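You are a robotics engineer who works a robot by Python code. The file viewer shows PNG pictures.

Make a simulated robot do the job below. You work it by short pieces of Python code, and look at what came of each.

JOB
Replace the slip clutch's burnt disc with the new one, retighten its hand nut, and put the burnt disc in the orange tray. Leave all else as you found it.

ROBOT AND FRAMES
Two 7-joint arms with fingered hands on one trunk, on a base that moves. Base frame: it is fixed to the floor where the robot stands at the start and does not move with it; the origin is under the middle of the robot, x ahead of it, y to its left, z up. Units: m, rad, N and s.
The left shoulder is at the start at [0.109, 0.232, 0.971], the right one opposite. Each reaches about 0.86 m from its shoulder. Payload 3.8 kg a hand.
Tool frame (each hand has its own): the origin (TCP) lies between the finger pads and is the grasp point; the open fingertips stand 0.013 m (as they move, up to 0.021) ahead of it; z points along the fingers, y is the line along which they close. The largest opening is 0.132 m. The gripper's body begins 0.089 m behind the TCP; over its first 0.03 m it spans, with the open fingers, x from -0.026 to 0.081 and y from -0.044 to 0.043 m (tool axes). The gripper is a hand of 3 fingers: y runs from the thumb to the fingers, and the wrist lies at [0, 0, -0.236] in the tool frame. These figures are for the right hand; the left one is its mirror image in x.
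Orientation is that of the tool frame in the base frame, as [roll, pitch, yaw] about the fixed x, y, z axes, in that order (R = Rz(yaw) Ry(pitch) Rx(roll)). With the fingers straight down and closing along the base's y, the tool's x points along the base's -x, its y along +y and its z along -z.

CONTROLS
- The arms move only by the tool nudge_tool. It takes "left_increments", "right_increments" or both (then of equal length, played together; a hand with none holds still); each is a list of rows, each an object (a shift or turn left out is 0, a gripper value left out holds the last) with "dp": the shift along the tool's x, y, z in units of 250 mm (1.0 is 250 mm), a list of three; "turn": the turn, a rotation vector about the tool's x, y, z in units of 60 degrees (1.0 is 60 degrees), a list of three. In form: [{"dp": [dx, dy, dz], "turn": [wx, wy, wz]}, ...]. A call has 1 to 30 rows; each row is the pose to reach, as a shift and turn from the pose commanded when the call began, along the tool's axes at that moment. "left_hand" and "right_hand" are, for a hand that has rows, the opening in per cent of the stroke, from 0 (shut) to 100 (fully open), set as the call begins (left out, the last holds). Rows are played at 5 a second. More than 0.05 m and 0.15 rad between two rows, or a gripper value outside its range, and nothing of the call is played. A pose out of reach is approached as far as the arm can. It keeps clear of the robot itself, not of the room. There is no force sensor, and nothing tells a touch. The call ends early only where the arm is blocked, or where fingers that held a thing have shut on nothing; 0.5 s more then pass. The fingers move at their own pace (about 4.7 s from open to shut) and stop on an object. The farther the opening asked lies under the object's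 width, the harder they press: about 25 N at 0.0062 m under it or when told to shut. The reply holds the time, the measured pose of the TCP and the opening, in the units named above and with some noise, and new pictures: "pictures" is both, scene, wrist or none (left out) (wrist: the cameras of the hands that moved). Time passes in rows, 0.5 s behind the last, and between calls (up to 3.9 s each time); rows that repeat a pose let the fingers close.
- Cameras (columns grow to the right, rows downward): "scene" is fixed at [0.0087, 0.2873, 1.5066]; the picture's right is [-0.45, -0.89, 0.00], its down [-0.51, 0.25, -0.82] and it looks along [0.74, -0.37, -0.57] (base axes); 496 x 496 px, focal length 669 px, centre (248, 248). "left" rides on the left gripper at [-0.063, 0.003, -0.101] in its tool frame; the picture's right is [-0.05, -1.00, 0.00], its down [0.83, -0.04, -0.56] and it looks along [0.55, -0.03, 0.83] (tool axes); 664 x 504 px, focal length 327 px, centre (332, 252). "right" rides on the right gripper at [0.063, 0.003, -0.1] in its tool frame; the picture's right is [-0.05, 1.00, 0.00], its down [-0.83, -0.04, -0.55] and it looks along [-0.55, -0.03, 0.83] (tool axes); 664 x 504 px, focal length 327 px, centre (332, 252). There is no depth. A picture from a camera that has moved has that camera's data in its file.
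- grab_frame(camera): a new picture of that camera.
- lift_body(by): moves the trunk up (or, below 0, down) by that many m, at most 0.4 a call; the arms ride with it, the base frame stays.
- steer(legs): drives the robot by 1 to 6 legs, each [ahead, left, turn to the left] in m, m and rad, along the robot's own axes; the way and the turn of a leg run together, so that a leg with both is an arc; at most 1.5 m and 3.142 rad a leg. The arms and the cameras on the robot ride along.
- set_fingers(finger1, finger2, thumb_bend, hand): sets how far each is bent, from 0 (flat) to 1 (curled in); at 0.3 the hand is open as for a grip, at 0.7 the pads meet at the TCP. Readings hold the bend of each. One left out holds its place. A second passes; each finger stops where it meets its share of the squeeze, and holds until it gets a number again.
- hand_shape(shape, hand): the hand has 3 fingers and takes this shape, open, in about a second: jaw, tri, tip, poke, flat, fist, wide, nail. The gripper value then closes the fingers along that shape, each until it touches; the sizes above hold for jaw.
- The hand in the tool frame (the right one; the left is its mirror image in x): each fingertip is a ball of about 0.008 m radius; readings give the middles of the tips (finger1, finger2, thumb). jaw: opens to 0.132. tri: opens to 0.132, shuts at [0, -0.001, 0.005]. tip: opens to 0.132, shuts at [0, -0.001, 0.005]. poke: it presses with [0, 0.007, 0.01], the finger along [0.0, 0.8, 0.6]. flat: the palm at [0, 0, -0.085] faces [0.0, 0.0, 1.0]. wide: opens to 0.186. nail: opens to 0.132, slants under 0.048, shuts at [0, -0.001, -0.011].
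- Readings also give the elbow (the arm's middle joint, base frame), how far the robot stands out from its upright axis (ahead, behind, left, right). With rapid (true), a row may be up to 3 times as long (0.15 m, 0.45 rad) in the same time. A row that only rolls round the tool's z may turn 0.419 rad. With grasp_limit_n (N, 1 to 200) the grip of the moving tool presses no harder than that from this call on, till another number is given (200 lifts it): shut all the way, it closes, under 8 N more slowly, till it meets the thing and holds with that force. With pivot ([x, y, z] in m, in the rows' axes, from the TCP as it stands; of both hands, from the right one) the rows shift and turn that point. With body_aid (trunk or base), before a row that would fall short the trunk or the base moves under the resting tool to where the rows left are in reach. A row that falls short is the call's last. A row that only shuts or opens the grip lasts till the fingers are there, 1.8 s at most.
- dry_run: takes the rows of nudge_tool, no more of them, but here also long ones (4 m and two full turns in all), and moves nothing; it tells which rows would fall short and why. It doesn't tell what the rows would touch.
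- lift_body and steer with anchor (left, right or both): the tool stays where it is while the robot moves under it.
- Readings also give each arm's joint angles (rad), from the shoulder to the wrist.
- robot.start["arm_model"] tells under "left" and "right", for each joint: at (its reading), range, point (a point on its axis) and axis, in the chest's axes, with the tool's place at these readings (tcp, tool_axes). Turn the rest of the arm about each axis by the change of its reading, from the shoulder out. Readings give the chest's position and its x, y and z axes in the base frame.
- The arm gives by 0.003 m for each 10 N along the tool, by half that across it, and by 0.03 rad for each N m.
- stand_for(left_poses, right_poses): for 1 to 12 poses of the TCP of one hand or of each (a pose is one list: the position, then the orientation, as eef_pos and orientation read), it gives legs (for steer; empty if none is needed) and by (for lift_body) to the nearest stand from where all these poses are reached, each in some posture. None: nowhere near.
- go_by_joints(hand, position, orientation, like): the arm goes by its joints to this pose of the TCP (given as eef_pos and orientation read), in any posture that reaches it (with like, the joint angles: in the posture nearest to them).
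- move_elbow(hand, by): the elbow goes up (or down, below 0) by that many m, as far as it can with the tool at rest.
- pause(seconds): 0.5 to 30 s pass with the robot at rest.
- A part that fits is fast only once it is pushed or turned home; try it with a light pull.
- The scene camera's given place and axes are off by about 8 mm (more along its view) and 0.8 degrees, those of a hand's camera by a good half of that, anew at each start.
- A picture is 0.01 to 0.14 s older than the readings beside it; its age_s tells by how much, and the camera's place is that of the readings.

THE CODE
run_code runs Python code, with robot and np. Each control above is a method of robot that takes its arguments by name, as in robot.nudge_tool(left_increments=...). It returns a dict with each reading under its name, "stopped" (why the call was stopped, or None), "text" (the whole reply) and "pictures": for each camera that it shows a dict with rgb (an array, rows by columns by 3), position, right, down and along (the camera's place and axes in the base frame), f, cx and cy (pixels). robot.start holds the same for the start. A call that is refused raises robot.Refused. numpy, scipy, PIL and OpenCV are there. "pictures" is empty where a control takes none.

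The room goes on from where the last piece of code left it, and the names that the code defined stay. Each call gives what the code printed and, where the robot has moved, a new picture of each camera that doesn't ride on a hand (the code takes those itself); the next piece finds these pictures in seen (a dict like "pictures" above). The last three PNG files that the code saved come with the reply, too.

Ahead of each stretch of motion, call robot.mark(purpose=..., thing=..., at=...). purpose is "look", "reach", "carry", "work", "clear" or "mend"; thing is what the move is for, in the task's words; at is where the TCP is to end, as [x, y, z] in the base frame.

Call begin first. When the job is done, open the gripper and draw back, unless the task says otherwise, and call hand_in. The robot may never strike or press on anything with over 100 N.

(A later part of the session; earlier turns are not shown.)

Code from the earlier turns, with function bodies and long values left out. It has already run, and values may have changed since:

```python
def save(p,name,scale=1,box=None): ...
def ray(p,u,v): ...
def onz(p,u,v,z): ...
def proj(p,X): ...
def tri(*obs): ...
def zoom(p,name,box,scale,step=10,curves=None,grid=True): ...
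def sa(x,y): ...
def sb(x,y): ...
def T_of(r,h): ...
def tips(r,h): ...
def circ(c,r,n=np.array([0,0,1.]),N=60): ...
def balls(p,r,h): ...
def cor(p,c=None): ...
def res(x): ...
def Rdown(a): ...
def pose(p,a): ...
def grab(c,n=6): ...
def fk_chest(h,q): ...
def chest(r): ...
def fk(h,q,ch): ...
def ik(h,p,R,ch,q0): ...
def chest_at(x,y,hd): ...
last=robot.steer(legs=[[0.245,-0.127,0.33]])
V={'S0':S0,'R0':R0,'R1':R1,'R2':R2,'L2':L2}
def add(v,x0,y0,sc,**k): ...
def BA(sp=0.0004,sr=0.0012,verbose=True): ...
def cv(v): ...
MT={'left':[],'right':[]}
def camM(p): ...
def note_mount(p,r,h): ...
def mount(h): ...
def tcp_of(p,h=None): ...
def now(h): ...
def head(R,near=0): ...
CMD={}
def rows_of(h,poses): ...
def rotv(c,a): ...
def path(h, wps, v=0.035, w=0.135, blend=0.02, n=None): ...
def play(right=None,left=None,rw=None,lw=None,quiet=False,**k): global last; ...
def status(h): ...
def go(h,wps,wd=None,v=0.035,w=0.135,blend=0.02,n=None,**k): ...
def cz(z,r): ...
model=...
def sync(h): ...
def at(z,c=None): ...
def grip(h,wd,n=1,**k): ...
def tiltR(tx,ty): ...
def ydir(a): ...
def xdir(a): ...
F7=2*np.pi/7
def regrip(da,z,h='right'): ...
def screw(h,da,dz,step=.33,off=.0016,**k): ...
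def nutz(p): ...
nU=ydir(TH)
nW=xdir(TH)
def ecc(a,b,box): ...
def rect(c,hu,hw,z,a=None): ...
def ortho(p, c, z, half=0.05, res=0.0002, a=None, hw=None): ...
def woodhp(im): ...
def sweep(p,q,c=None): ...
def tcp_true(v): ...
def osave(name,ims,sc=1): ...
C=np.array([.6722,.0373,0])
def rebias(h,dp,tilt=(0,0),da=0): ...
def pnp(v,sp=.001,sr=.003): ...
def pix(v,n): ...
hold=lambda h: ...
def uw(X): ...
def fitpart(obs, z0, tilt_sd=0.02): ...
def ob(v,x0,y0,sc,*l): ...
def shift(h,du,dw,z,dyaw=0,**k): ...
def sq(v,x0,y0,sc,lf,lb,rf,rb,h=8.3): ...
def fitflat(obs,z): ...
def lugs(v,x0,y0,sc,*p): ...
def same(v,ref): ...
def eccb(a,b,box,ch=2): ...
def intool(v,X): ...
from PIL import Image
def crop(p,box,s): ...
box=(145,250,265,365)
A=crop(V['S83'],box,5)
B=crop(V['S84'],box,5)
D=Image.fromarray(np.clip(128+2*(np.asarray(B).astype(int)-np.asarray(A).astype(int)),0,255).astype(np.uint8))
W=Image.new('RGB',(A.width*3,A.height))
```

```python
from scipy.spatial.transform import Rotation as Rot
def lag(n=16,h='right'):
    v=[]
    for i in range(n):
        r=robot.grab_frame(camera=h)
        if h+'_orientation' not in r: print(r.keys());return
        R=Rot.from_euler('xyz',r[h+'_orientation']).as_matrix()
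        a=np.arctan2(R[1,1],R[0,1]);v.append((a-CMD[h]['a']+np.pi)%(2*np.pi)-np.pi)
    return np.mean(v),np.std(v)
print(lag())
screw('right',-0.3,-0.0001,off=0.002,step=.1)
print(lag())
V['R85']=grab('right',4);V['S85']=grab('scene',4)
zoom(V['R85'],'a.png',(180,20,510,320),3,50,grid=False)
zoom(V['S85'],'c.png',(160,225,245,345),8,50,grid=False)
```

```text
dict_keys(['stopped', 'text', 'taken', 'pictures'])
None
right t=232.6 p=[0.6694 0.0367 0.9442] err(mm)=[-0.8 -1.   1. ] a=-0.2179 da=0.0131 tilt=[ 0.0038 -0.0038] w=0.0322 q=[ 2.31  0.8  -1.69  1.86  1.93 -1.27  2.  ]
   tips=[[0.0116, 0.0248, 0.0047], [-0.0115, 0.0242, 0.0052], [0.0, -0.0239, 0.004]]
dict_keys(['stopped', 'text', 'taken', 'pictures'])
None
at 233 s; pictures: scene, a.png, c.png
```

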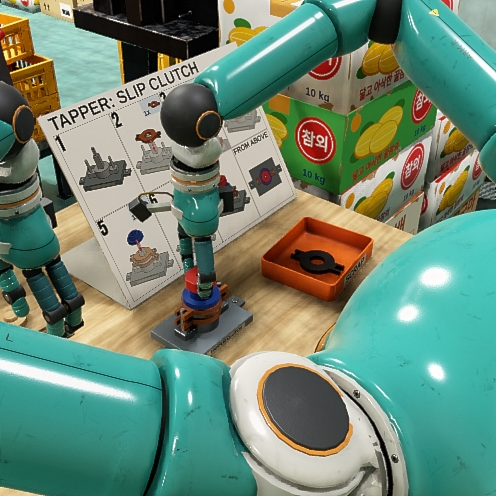

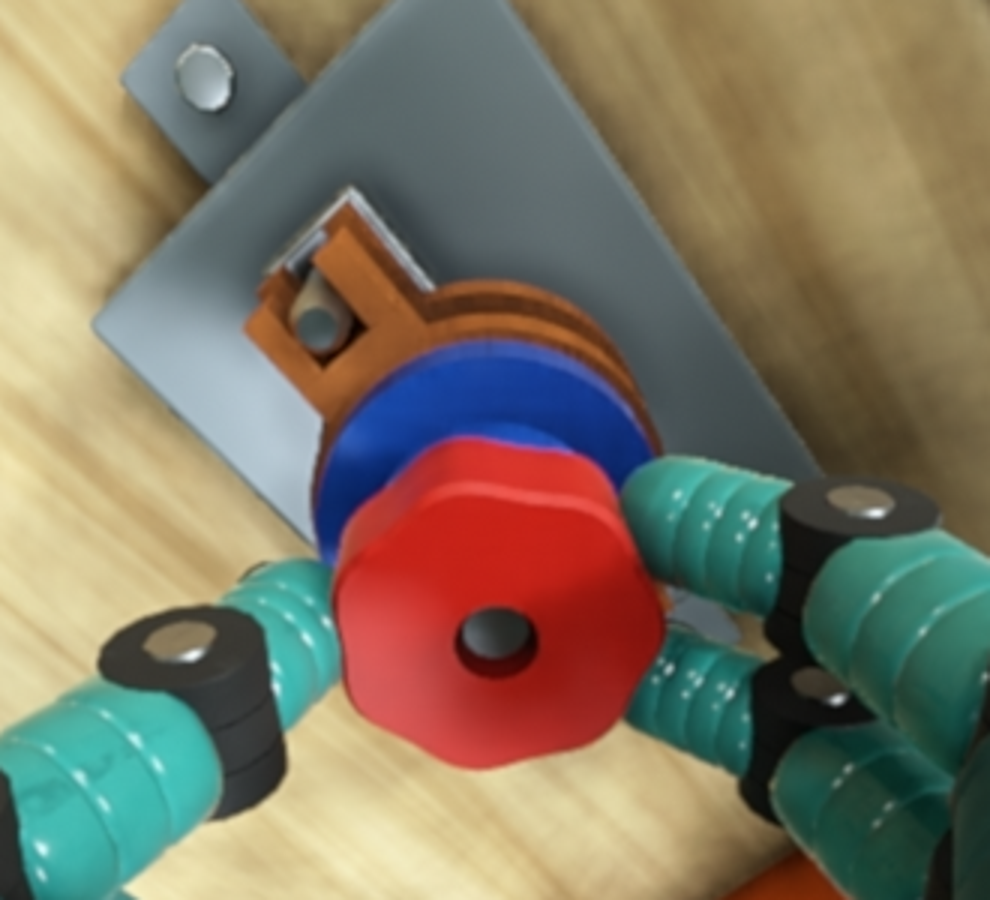

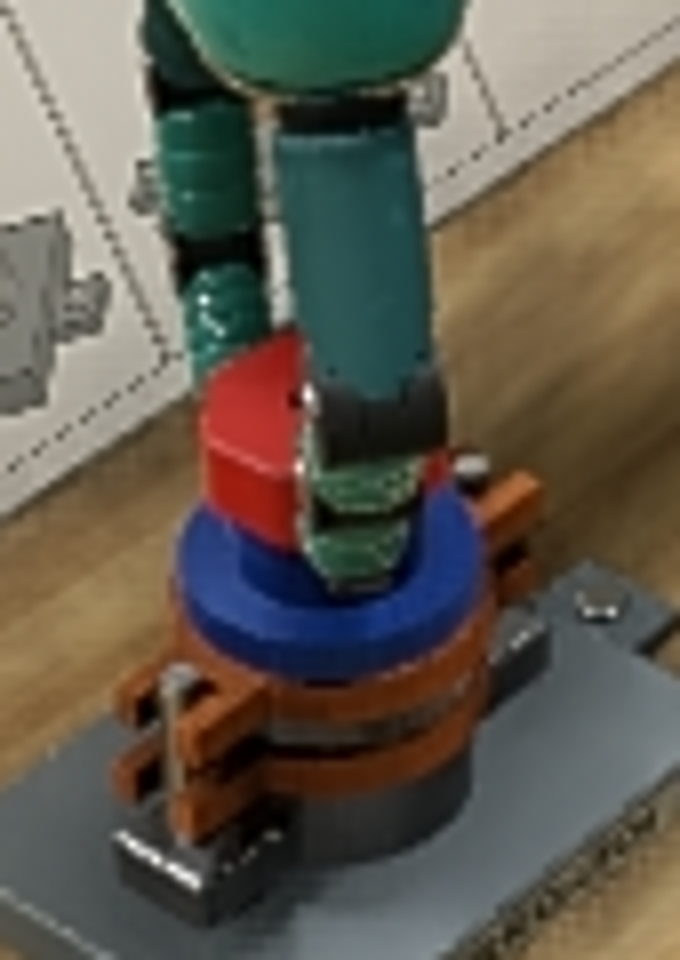

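```python
zoom(V['S1'],'a.png',(30,40,310,320),4,50,grid=False)
save(grab('left',4),'b.png')
save(V['R83'],'c.png')
```

```text
at 233 s; pictures: a.png, b.png, c.png
```

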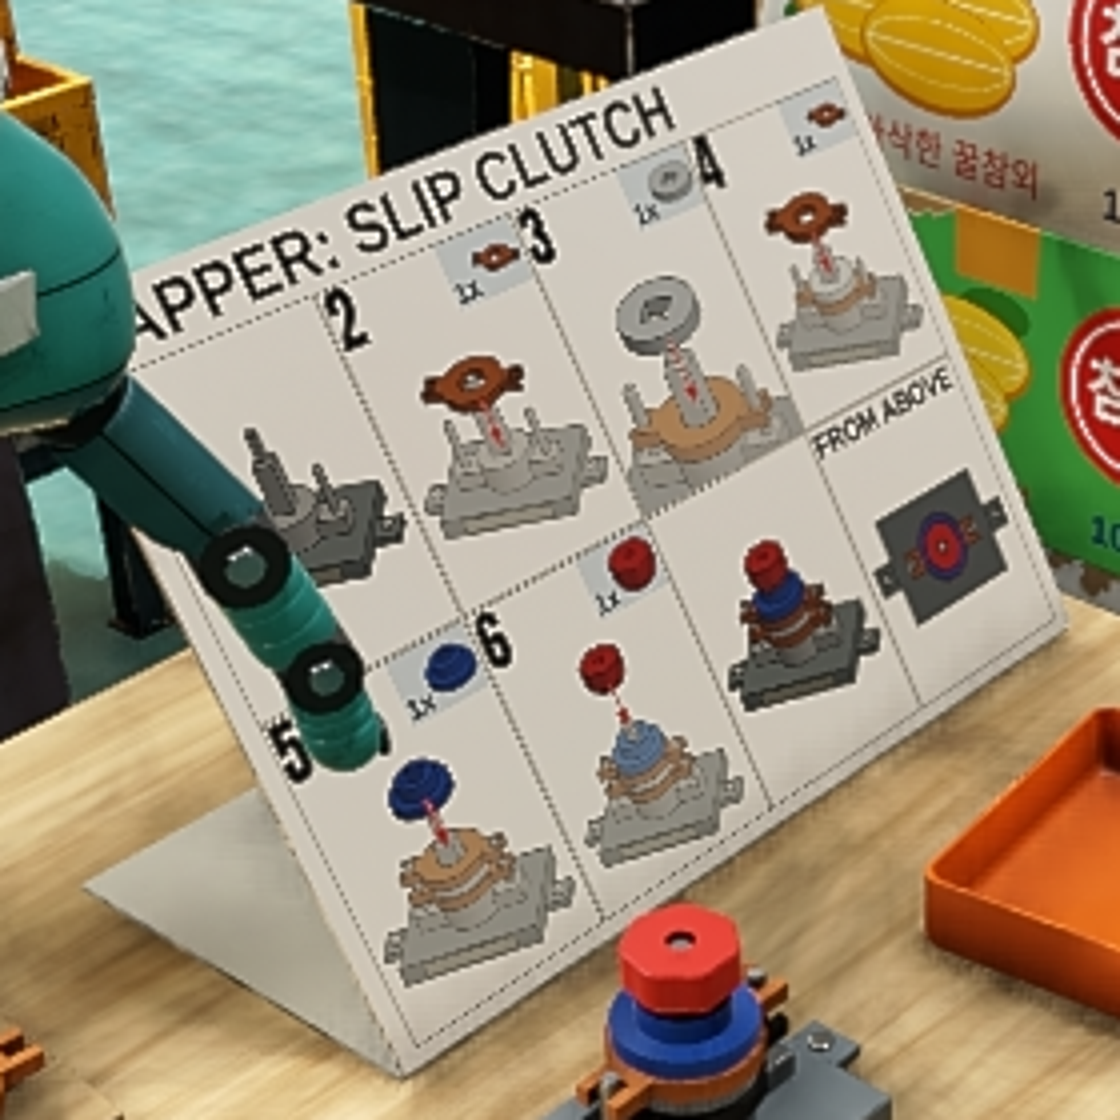

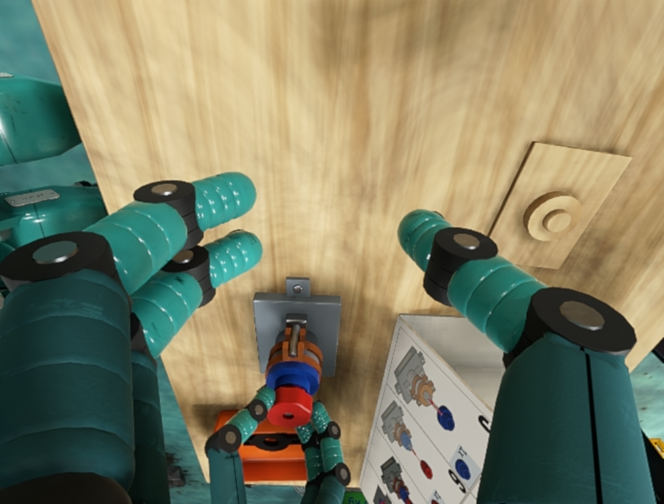

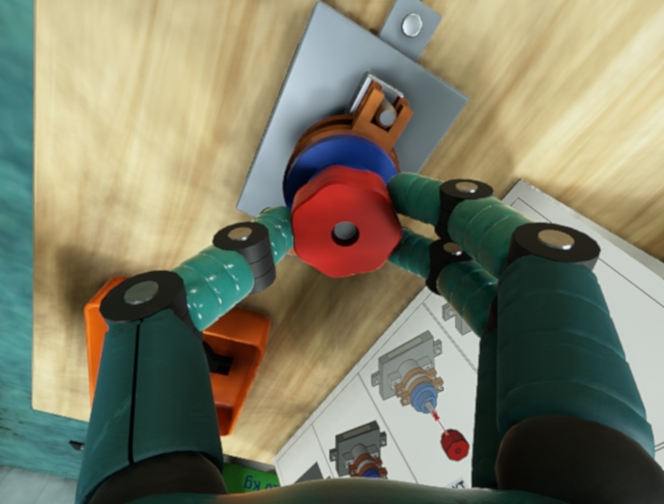

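```python
Mm=np.mean([m[1] for m in MT['right']],0)
def heading(p):
    R=camM(p)@Mm.T;return np.arctan2(R[1,1]+R[0,0]*0,R[0,1])
for k,a in (('R81',4.557-6*F7),('R83',4.557-4*F7),('R84',4.557-5*F7),('R85',4.557-5*F7-.3)): print(k,round(heading(V[k])-a,4))
print('now',heading(grab('right',12))-CMD['right']['a'])
screw('right',-0.25,-0.0001,off=0.002,step=.1)
V['R86']=grab('right',12);V['S86']=grab('scene',4)
print('after',heading(V['R86'])-CMD['right']['a'])
zoom(V['R86'],'a.png',(180,20,510,320),3,50,grid=False)
box=(260,140,430,300)
A=crop(V['R85'],box,3);B=crop(V['R86'],box,3)
D=Image.fromarray(np.clip(128+1*(np.asarray(B).astype(int)-np.asarray(A).astype(int)),0,255).astype(np.uint8))
W=Image.new('RGB',(A.width*3,A.height));[W.paste(x,(i*A.width,0)) for i,x in enumerate((A,B,D))];W.save('b.png')
```

```text
R81 -0.0031
R83 -0.0075
R84 0.0023
R85 0.0131
now 0.013074912826661733
right t=233.7 p=[0.6695 0.0384 0.9428] err(mm)=[-0.9  0.2 -0.3] a=-0.4683 da=0.0127 tilt=[ 0.0085 -0.0019] w=0.0328 q=[ 2.34  0.8  -1.73  1.86  1.95 -1.24  2.24]
   tips=[[0.0116, 0.0248, 0.0047], [-0.0115, 0.0242, 0.0052], [0.0, -0.0239, 0.004]]
after 0.01269429939087291
at 234 s; pictures: scene, a.png, b.png
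```

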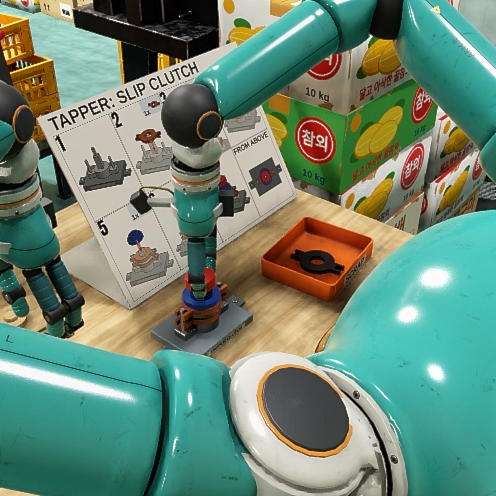

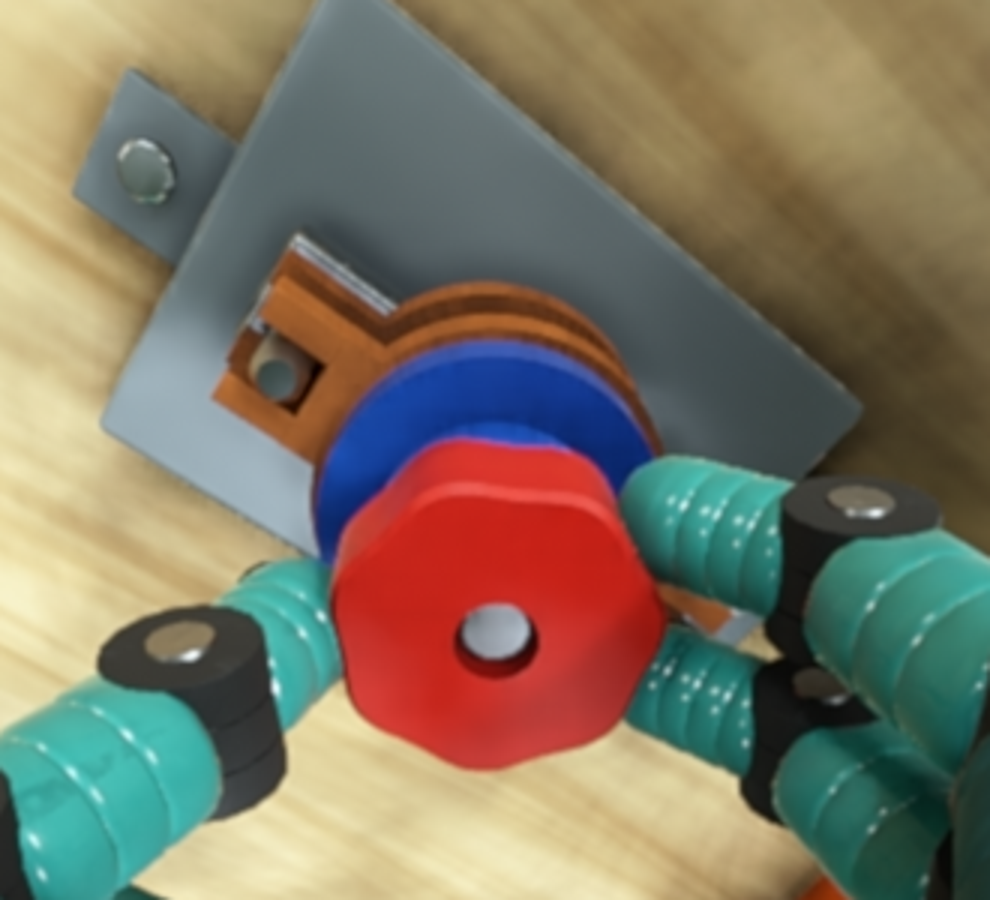

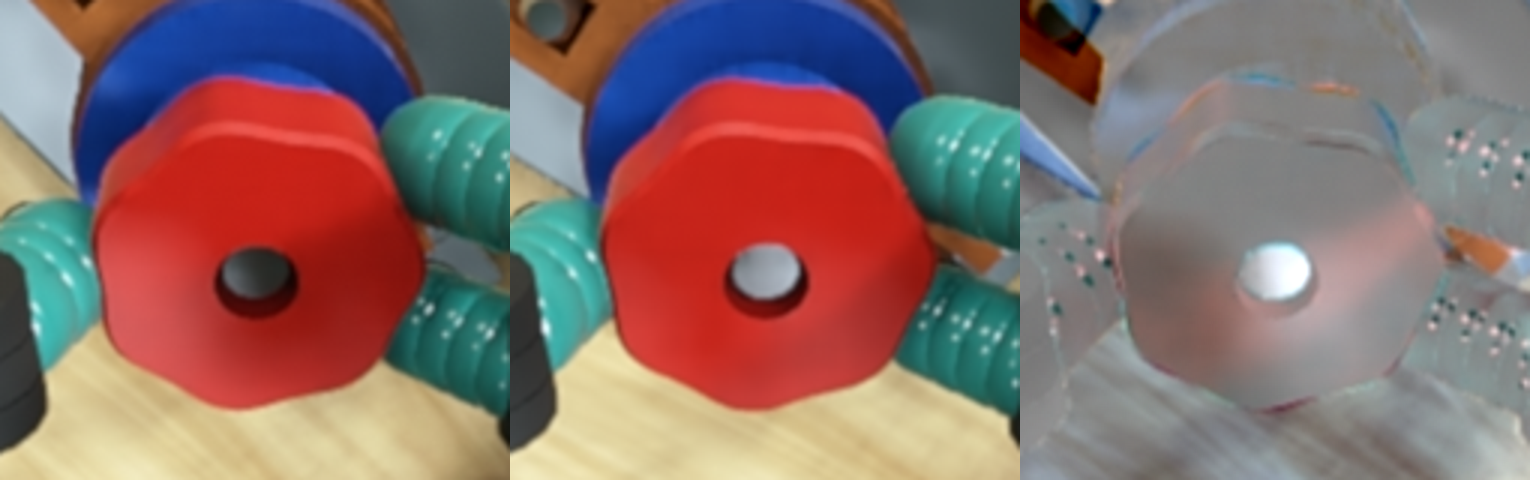

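```python
from scipy import ndimage as ndi
def nuthead(p,z=0.9478):
    # lower silhouette of the top face -> 7th harmonic phase
    im=p['rgb'].astype(float);red=(im[...,0]-np.maximum(im[...,1],im[...,2]))/(im[...,0]+1)
    q=cor(p);pts=[]
    c0=np.array([345.5,234.])
    for t in np.radians(np.arange(-25,205,3)):
        r=np.arange(30,70,.1);uv=c0+r[:,None]*[np.cos(t),np.sin(t)]
        v=ndi.map_coordinates(red,[uv[:,1]-.5,uv[:,0]-.5],order=1)
        i=np.argmax(v<0.4);pts.append(onz(q,*uv[i],z)[:2])
    P=np.array(pts);c=P.mean(0)
    for it in range(8):
        d=P-c;r=np.linalg.norm(d,axis=1);t=np.arctan2(d[:,1],d[:,0])
        M=np.c_[np.ones_like(t),np.cos(t),np.sin(t),np.cos(7*t),np.sin(7*t)]
        s=np.linalg.lstsq(M,r,rcond=None)[0];c=c+s[1:3]
    return np.arctan2(s[4],s[3])/7,s[0],np.hypot(s[3],s[4]),np.std(M@s-r)
for k in ('R3','R4','R5','R6','R82','R83','R84','R85','R86'):
    try:
        r=nuthead(V[k]);print(k,np.round(r,4),'hand',round(heading(V[k]),3),'rel',round((r[0]-heading(V[k])+F7/2)%F7-F7/2,3))
    except Exception as ex: print(k,ex)
zoom(cor(V['R86']),'a.png',(180,20,510,320),3,50,grid=False,curves=model[-2:])
zoom(cor(V['R3']),'b.png',(180,20,510,320),3,50,grid=False,curves=model[-2:])
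```

```text
R3 [-0.3975  0.0271  0.0001  0.0008] hand 0.701 rel -0.201
R4 [0.2708 0.0165 0.0001 0.0005] hand -0.444 rel -0.183
R5 [0.339  0.0192 0.001  0.002 ] hand -0.443 rel -0.116
R6 [0.4203 0.02   0.0006 0.0012] hand -0.441 rel -0.036
R82 [0.0317 0.0203 0.0007 0.0001] hand -1.728 rel -0.035
R83 [0.0049 0.0203 0.0007 0.0003] hand 0.959 rel -0.057
R84 [0.0524 0.0204 0.0007 0.0001] hand 0.071 rel -0.019
R85 [-0.1977  0.0203  0.0007  0.0002] hand -0.218 rel 0.02
R86 [-0.3875  0.0199  0.0005  0.0012] hand -0.468 rel 0.081
at 234 s; pictures: a.png, b.png
```

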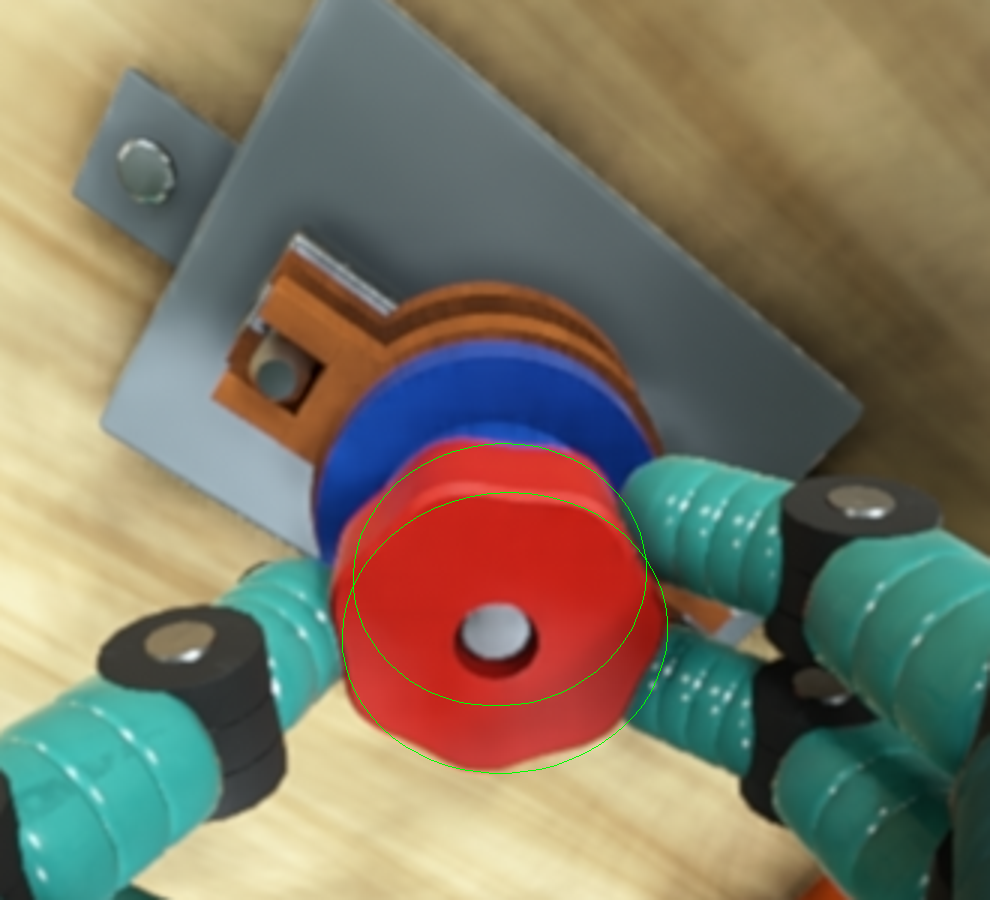

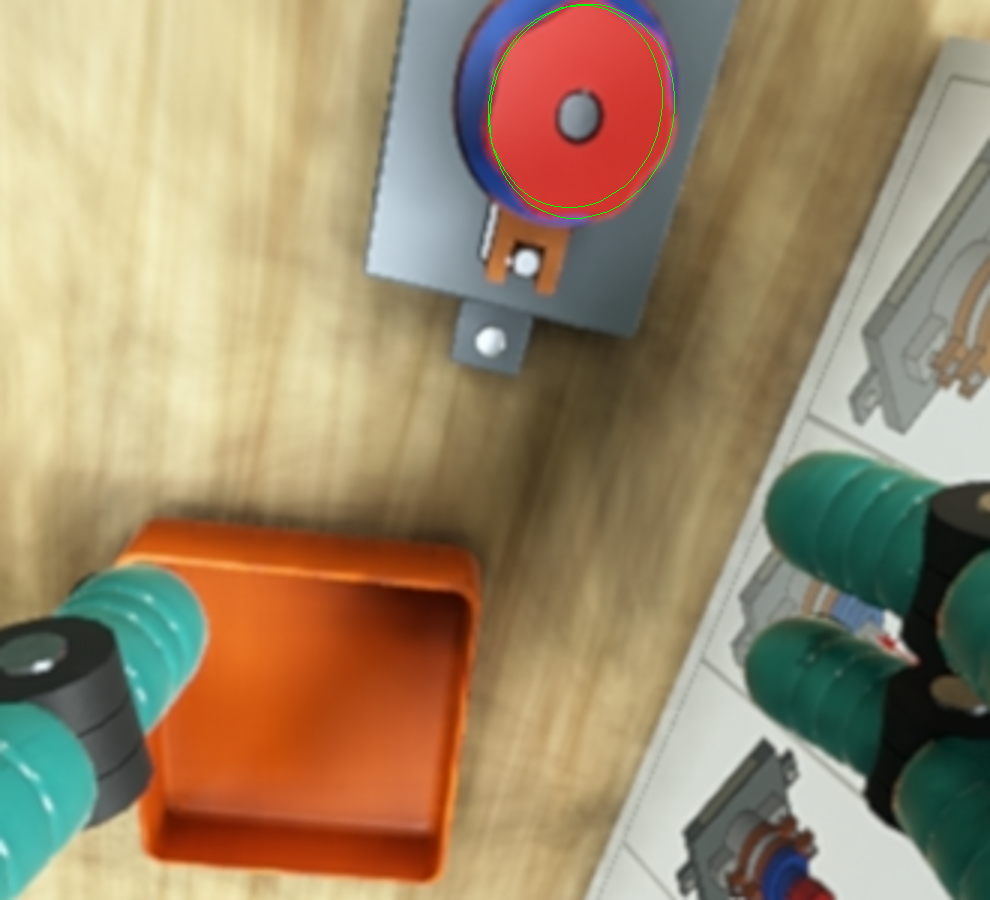

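```python
screw('right',-0.25,0,off=0.002,step=.1)
V['R87']=grab('right',6);V['S87']=grab('scene',4)
def nuthead(p,z=0.9478):
    im=p['rgb'].astype(float);red=(im[...,0]-np.maximum(im[...,1],im[...,2]))/(im[...,0]+1)
    q=cor(p);pts=[]
    c0=np.array([345.5,234.])
    for t in np.radians(np.arange(-25,205,3)):
        r=np.arange(30,70,.1);uv=c0+r[:,None]*[np.cos(t),np.sin(t)]
        v=ndi.map_coordinates(red,[uv[:,1]-.5,uv[:,0]-.5],order=1)
        i=np.argmax(v<0.4);pts.append(onz(q,*uv[i],z)[:2])
    P=np.array(pts);c=P.mean(0);w=np.ones(len(P))
    for it in range(16):
        d=P-c;r=np.linalg.norm(d,axis=1);t=np.arctan2(d[:,1],d[:,0])
        M=np.c_[np.ones_like(t),np.cos(t),np.sin(t),np.cos(7*t),np.sin(7*t)]
        s=np.linalg.lstsq(M*w[:,None],r*w,rcond=None)[0];c=c+s[1:3]
        if it>4: w=1/np.sqrt(1+((M@s-r)/.0003)**2)
    return np.arctan2(s[4],s[3])/7,s[0],np.hypot(s[3],s[4]),np.median(abs(M@s-r))
for k in ('R6','R82','R83','R84','R85','R86','R87'):
    r=nuthead(V[k]);print(k,np.round(r,4),'hand',round(heading(V[k]),3),'rel',round((r[0]-heading(V[k])+F7/2)%F7-F7/2,3))
zoom(V['R87'],'a.png',(180,20,510,320),3,50,grid=False)
zoom(V['R6'],'b.png',(180,20,510,320),3,50,grid=False)
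```

```text
right t=235.0 p=[0.6686 0.0363 0.9435] err(mm)=[-2.1 -2.3  0.4] a=-0.7134 da=0.0176 tilt=[-0.0021 -0.0081] w=0.0322 q=[ 2.36  0.8  -1.75  1.86  1.97 -1.23  2.47]
   tips=[[0.0119, 0.0256, 0.0057], [-0.0121, 0.0213, 0.004], [0.0, -0.0239, 0.004]]
R6 [0.429  0.0202 0.0007 0.0001] hand -0.441 rel -0.027
R82 [0.0319 0.0203 0.0007 0.0001] hand -1.728 rel -0.035
R83 [-0.0009  0.0203  0.0007  0.0001] hand 0.959 rel -0.062
R84 [0.0535 0.0204 0.0007 0.0001] hand 0.071 rel -0.018
R85 [-0.2048  0.0202  0.0007  0.0001] hand -0.218 rel 0.013
R86 [-0.4055  0.0199  0.0007  0.0001] hand -0.468 rel 0.063
R87 [0.4304 0.0202 0.0007 0.0001] hand -0.713 rel 0.246
at 235 s; pictures: scene, a.png, b.png
```

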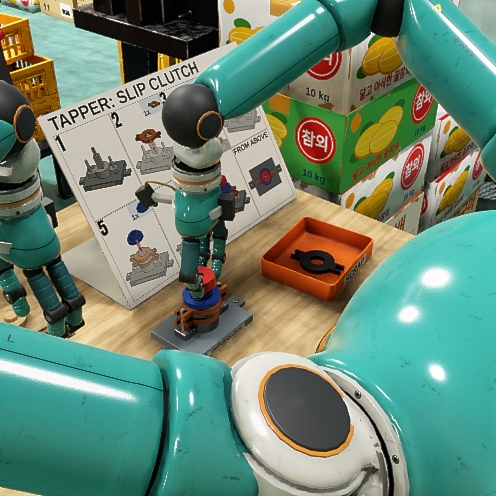

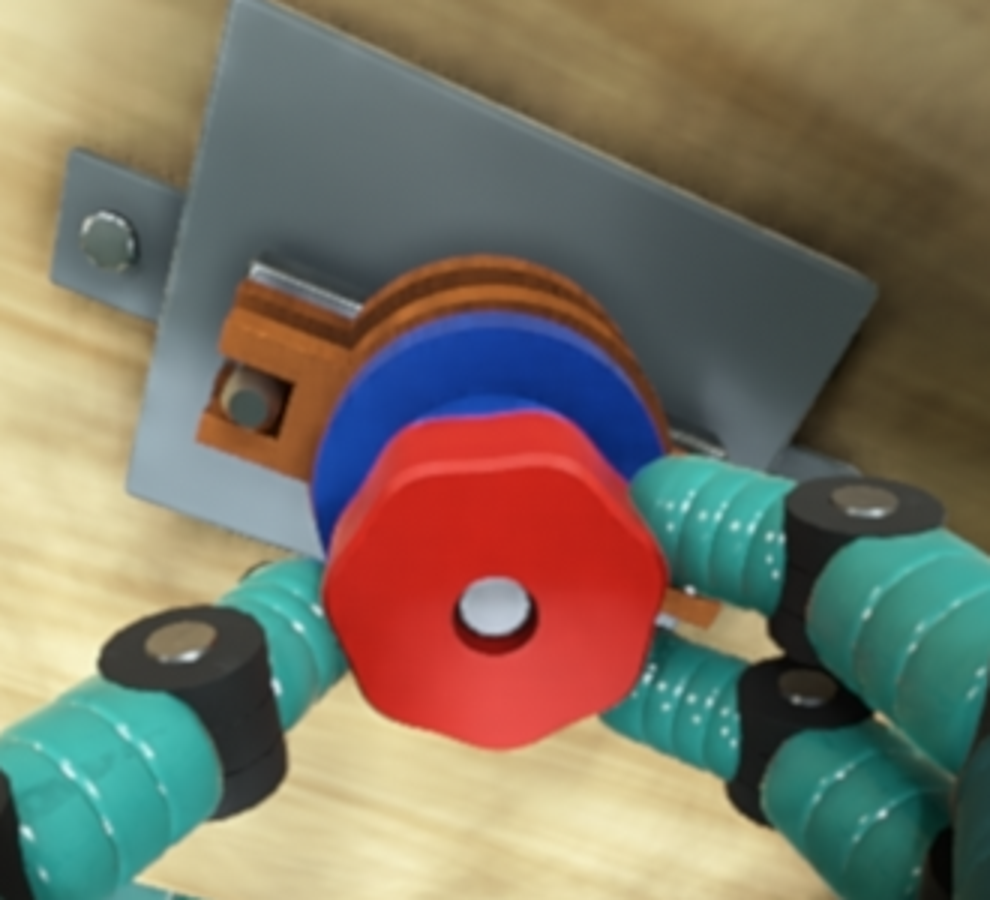

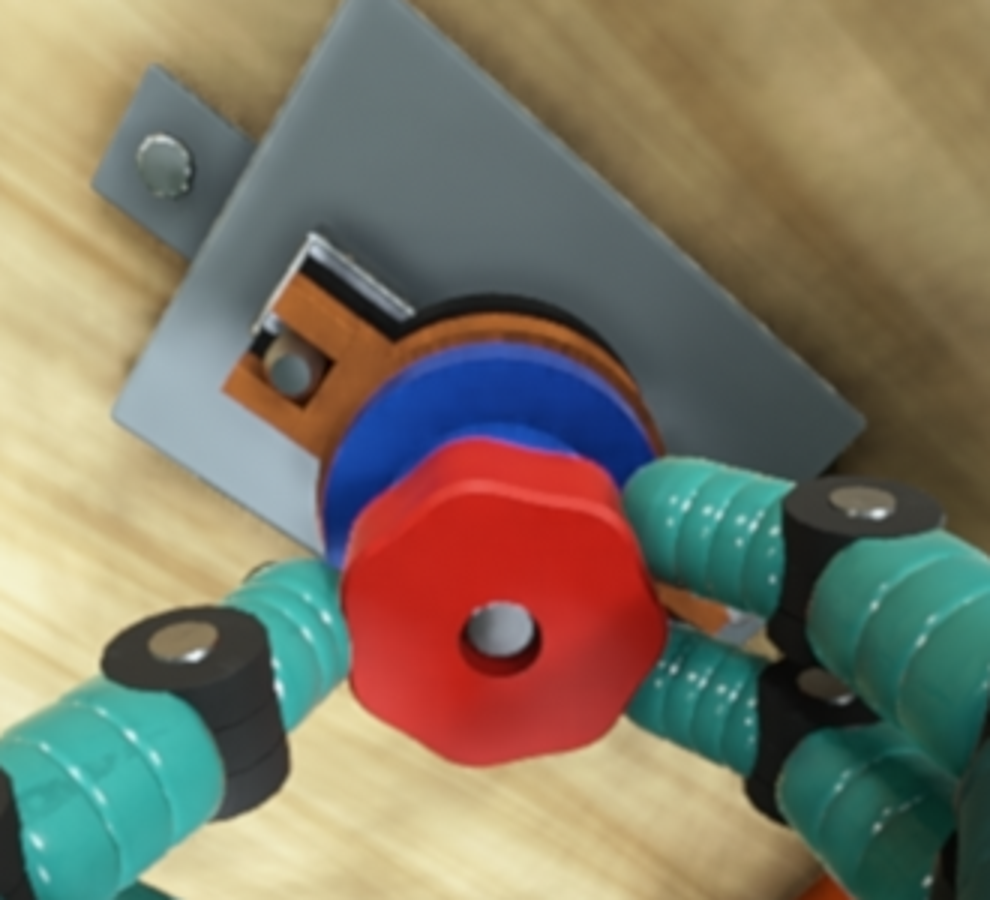

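```python
c=CMD['right']
robot.mark(purpose='work',thing='hand nut',at=[float(c['p'][0]),float(c['p'][1]),float(c['p'][2]+0.0025)])
V['L87']=grab('left',4)
go('right',[(c['p']+[0,0,0.0025],c['a'])],v=0.003)
V['R88']=grab('right',4);V['S88']=grab('scene',4);V['L88']=grab('left',4)
box=(165,250,240,340)
A=crop(V['S87'],box,6);B=crop(V['S88'],box,6)
D=Image.fromarray(np.clip(128+2*(np.asarray(B).astype(int)-np.asarray(A).astype(int)),0,255).astype(np.uint8))
W=Image.new('RGB',(A.width*3,A.height));[W.paste(x,(i*A.width,0)) for i,x in enumerate((A,B,D))];W.save('a.png')
print(nuthead(V['R88']))
```

```text
right t=235.6 p=[0.6686 0.036  0.9439] err(mm)=[-2.1 -2.6 -1.7] a=-0.7133 da=0.0177 tilt=[-0.0032 -0.0093] w=0.0317 q=[ 2.36  0.8  -1.75  1.86  1.97 -1.23  2.47]
   tips=[[0.0119, 0.0256, 0.0057], [-0.0121, 0.0213, 0.004], [0.0, -0.0239, 0.004]]
(np.float64(0.4277458275384581), np.float64(0.020174943668057443), np.float64(0.0007084088673353078), np.float64(4.021056637406456e-05))
at 236 s; pictures: scene, a.png
```

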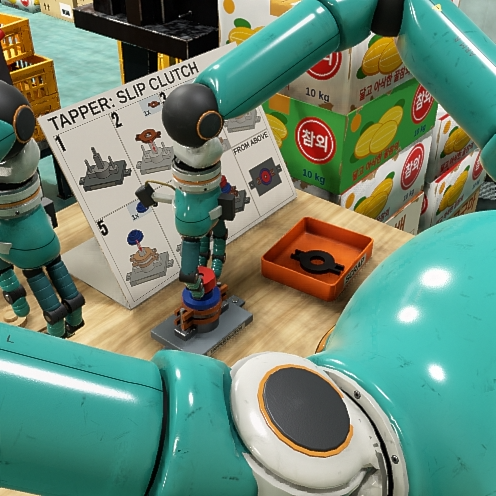

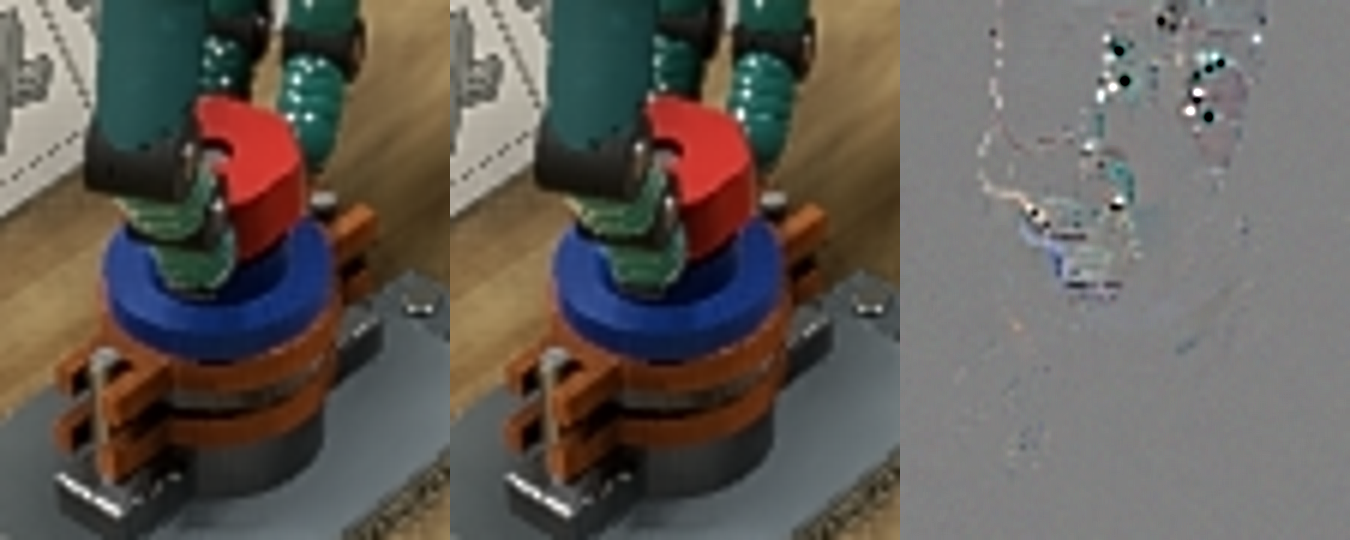

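```python
c=CMD['right']
end=at(1.06,C-0.05*nU-0.04*nW)
robot.mark(purpose='clear',thing='hand nut',at=[float(x) for x in end])
play(right=[(c['p'],c['a'])]*2,rw=0.058,quiet=True)
go('right',[(at(1.0,c['p']),c['a']),(end,c['a']+0.45)],v=0.025,blend=0.03)
V['R89']=grab('right',4);V['S89']=grab('scene',6);V['L89']=grab('left',4)
print(nutz(V['S89']),nutz(V['S1']))
box=(145,250,265,365)
A=crop(V['S1'],box,5);B=crop(V['S89'],box,5)
D=Image.fromarray(np.clip(128+1*(np.asarray(B).astype(int)-np.asarray(A).astype(int)),0,255).astype(np.uint8))
W=Image.new('RGB',(A.width*3,A.height));[W.paste(x,(i*A.width,0)) for i,x in enumerate((A,B,D))];W.save('a.png')
box=(0,30,400,380)
A=crop(V['S1'],box,2);B=crop(V['S89'],box,2)
W=Image.new('RGB',(A.width*2,A.height));[W.paste(x,(i*A.width,0)) for i,x in enumerate((A,B))];W.save('b.png')
W=Image.new('RGB',(664*2,504));W.paste(Image.fromarray(V['L89']['rgb']),(0,0));W.paste(Image.fromarray(V['R89']['rgb']),(664,0));W.save('c.png')
```

```text
right t=239.1 p=[ 0.6433 -0.0191  1.0591] err(mm)=[ 0.   0.7 -0.9] a=-0.2868 da=-0.0058 tilt=[ 0.0024 -0.0015] w=0.0586 q=[ 2.49  1.02 -1.56  1.98  2.14 -1.47  2.04]
   tips=[[0.0126, 0.0372, 0.0048], [-0.0115, 0.0369, 0.0051], [0.0002, -0.0381, 0.0037]]
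0.9481 0.9481
at 239 s; pictures: scene, a.png, b.png, c.png
```

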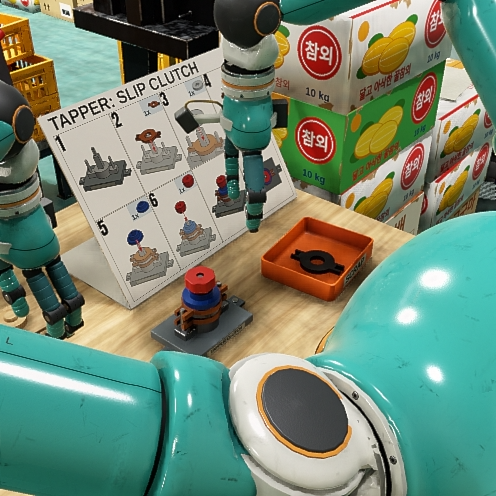

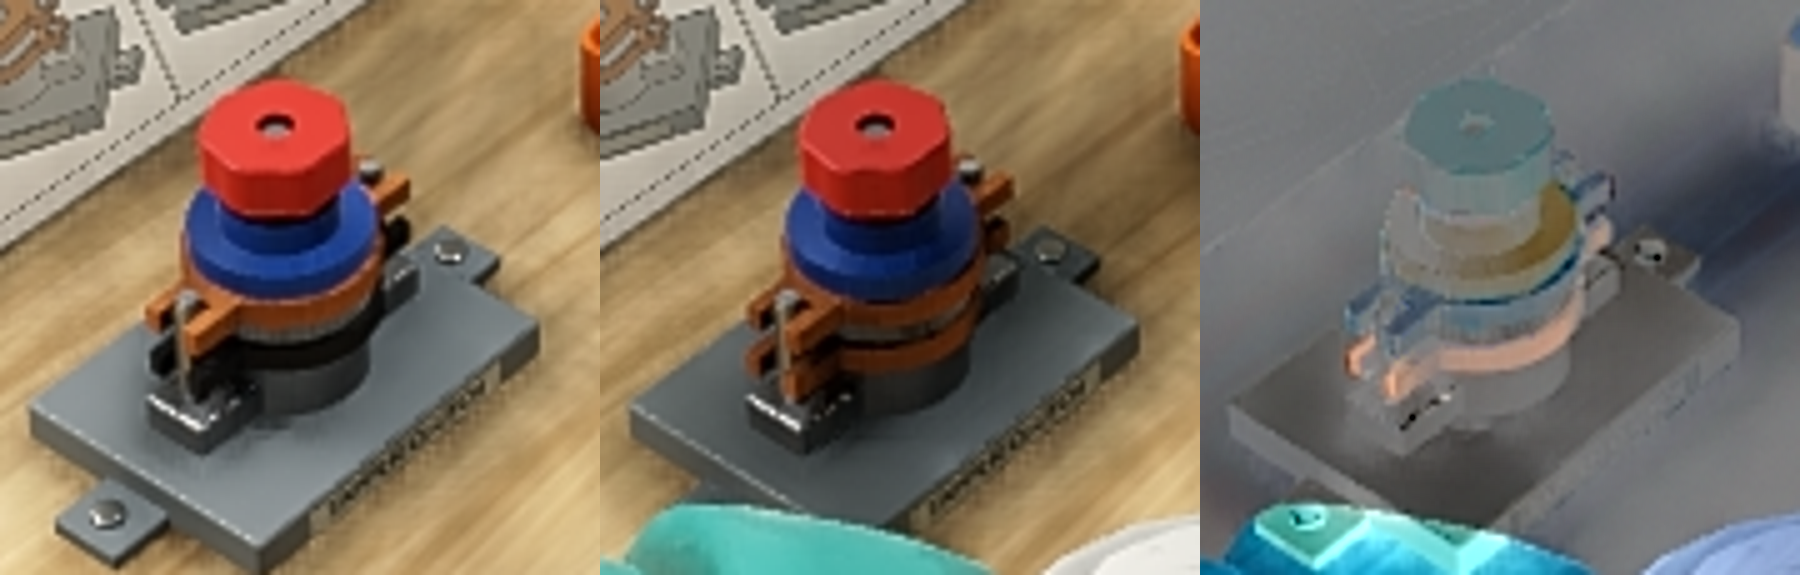

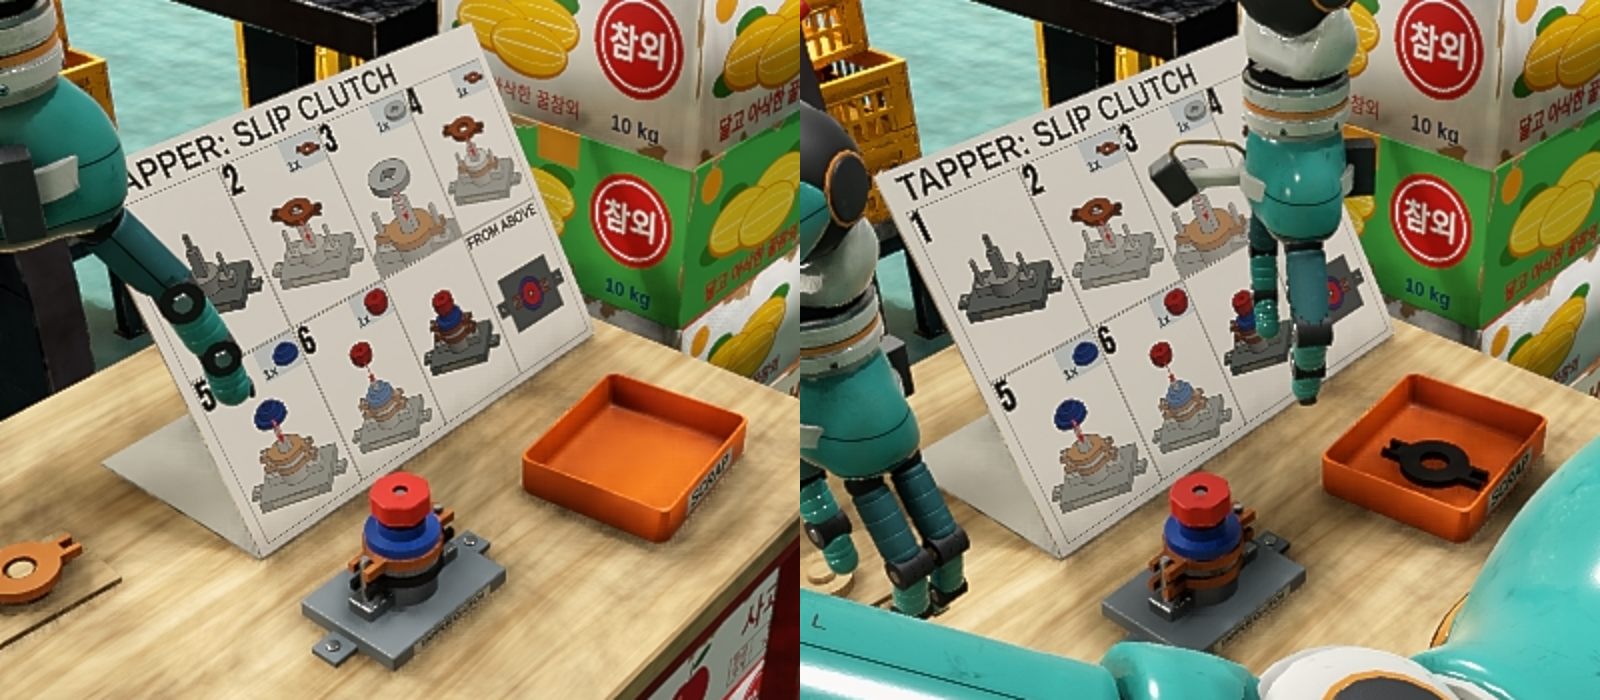

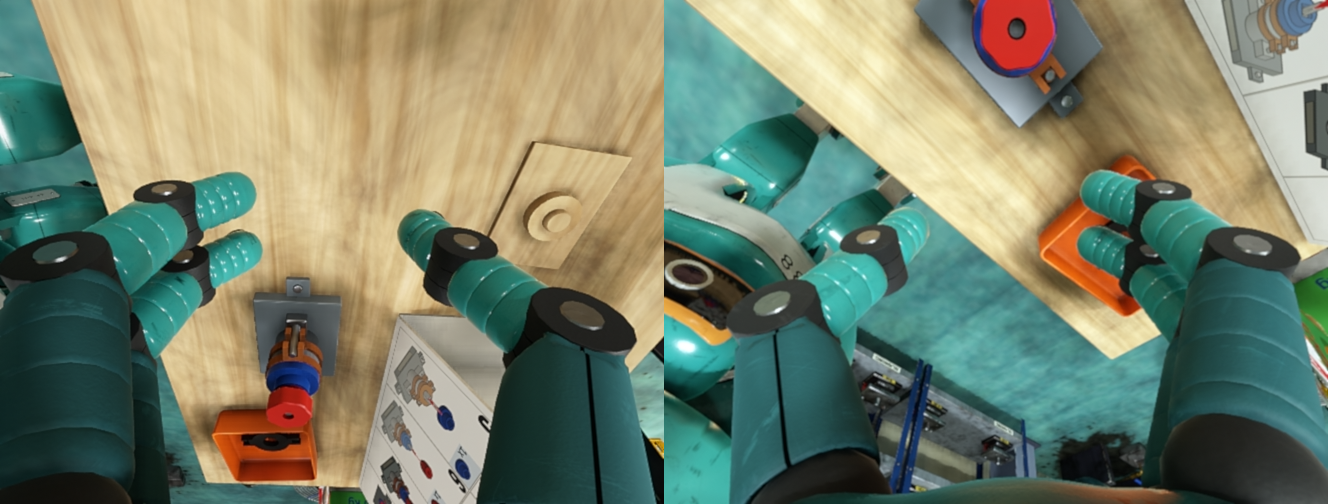

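Request:
hand_in()

```text
Handed in.
```

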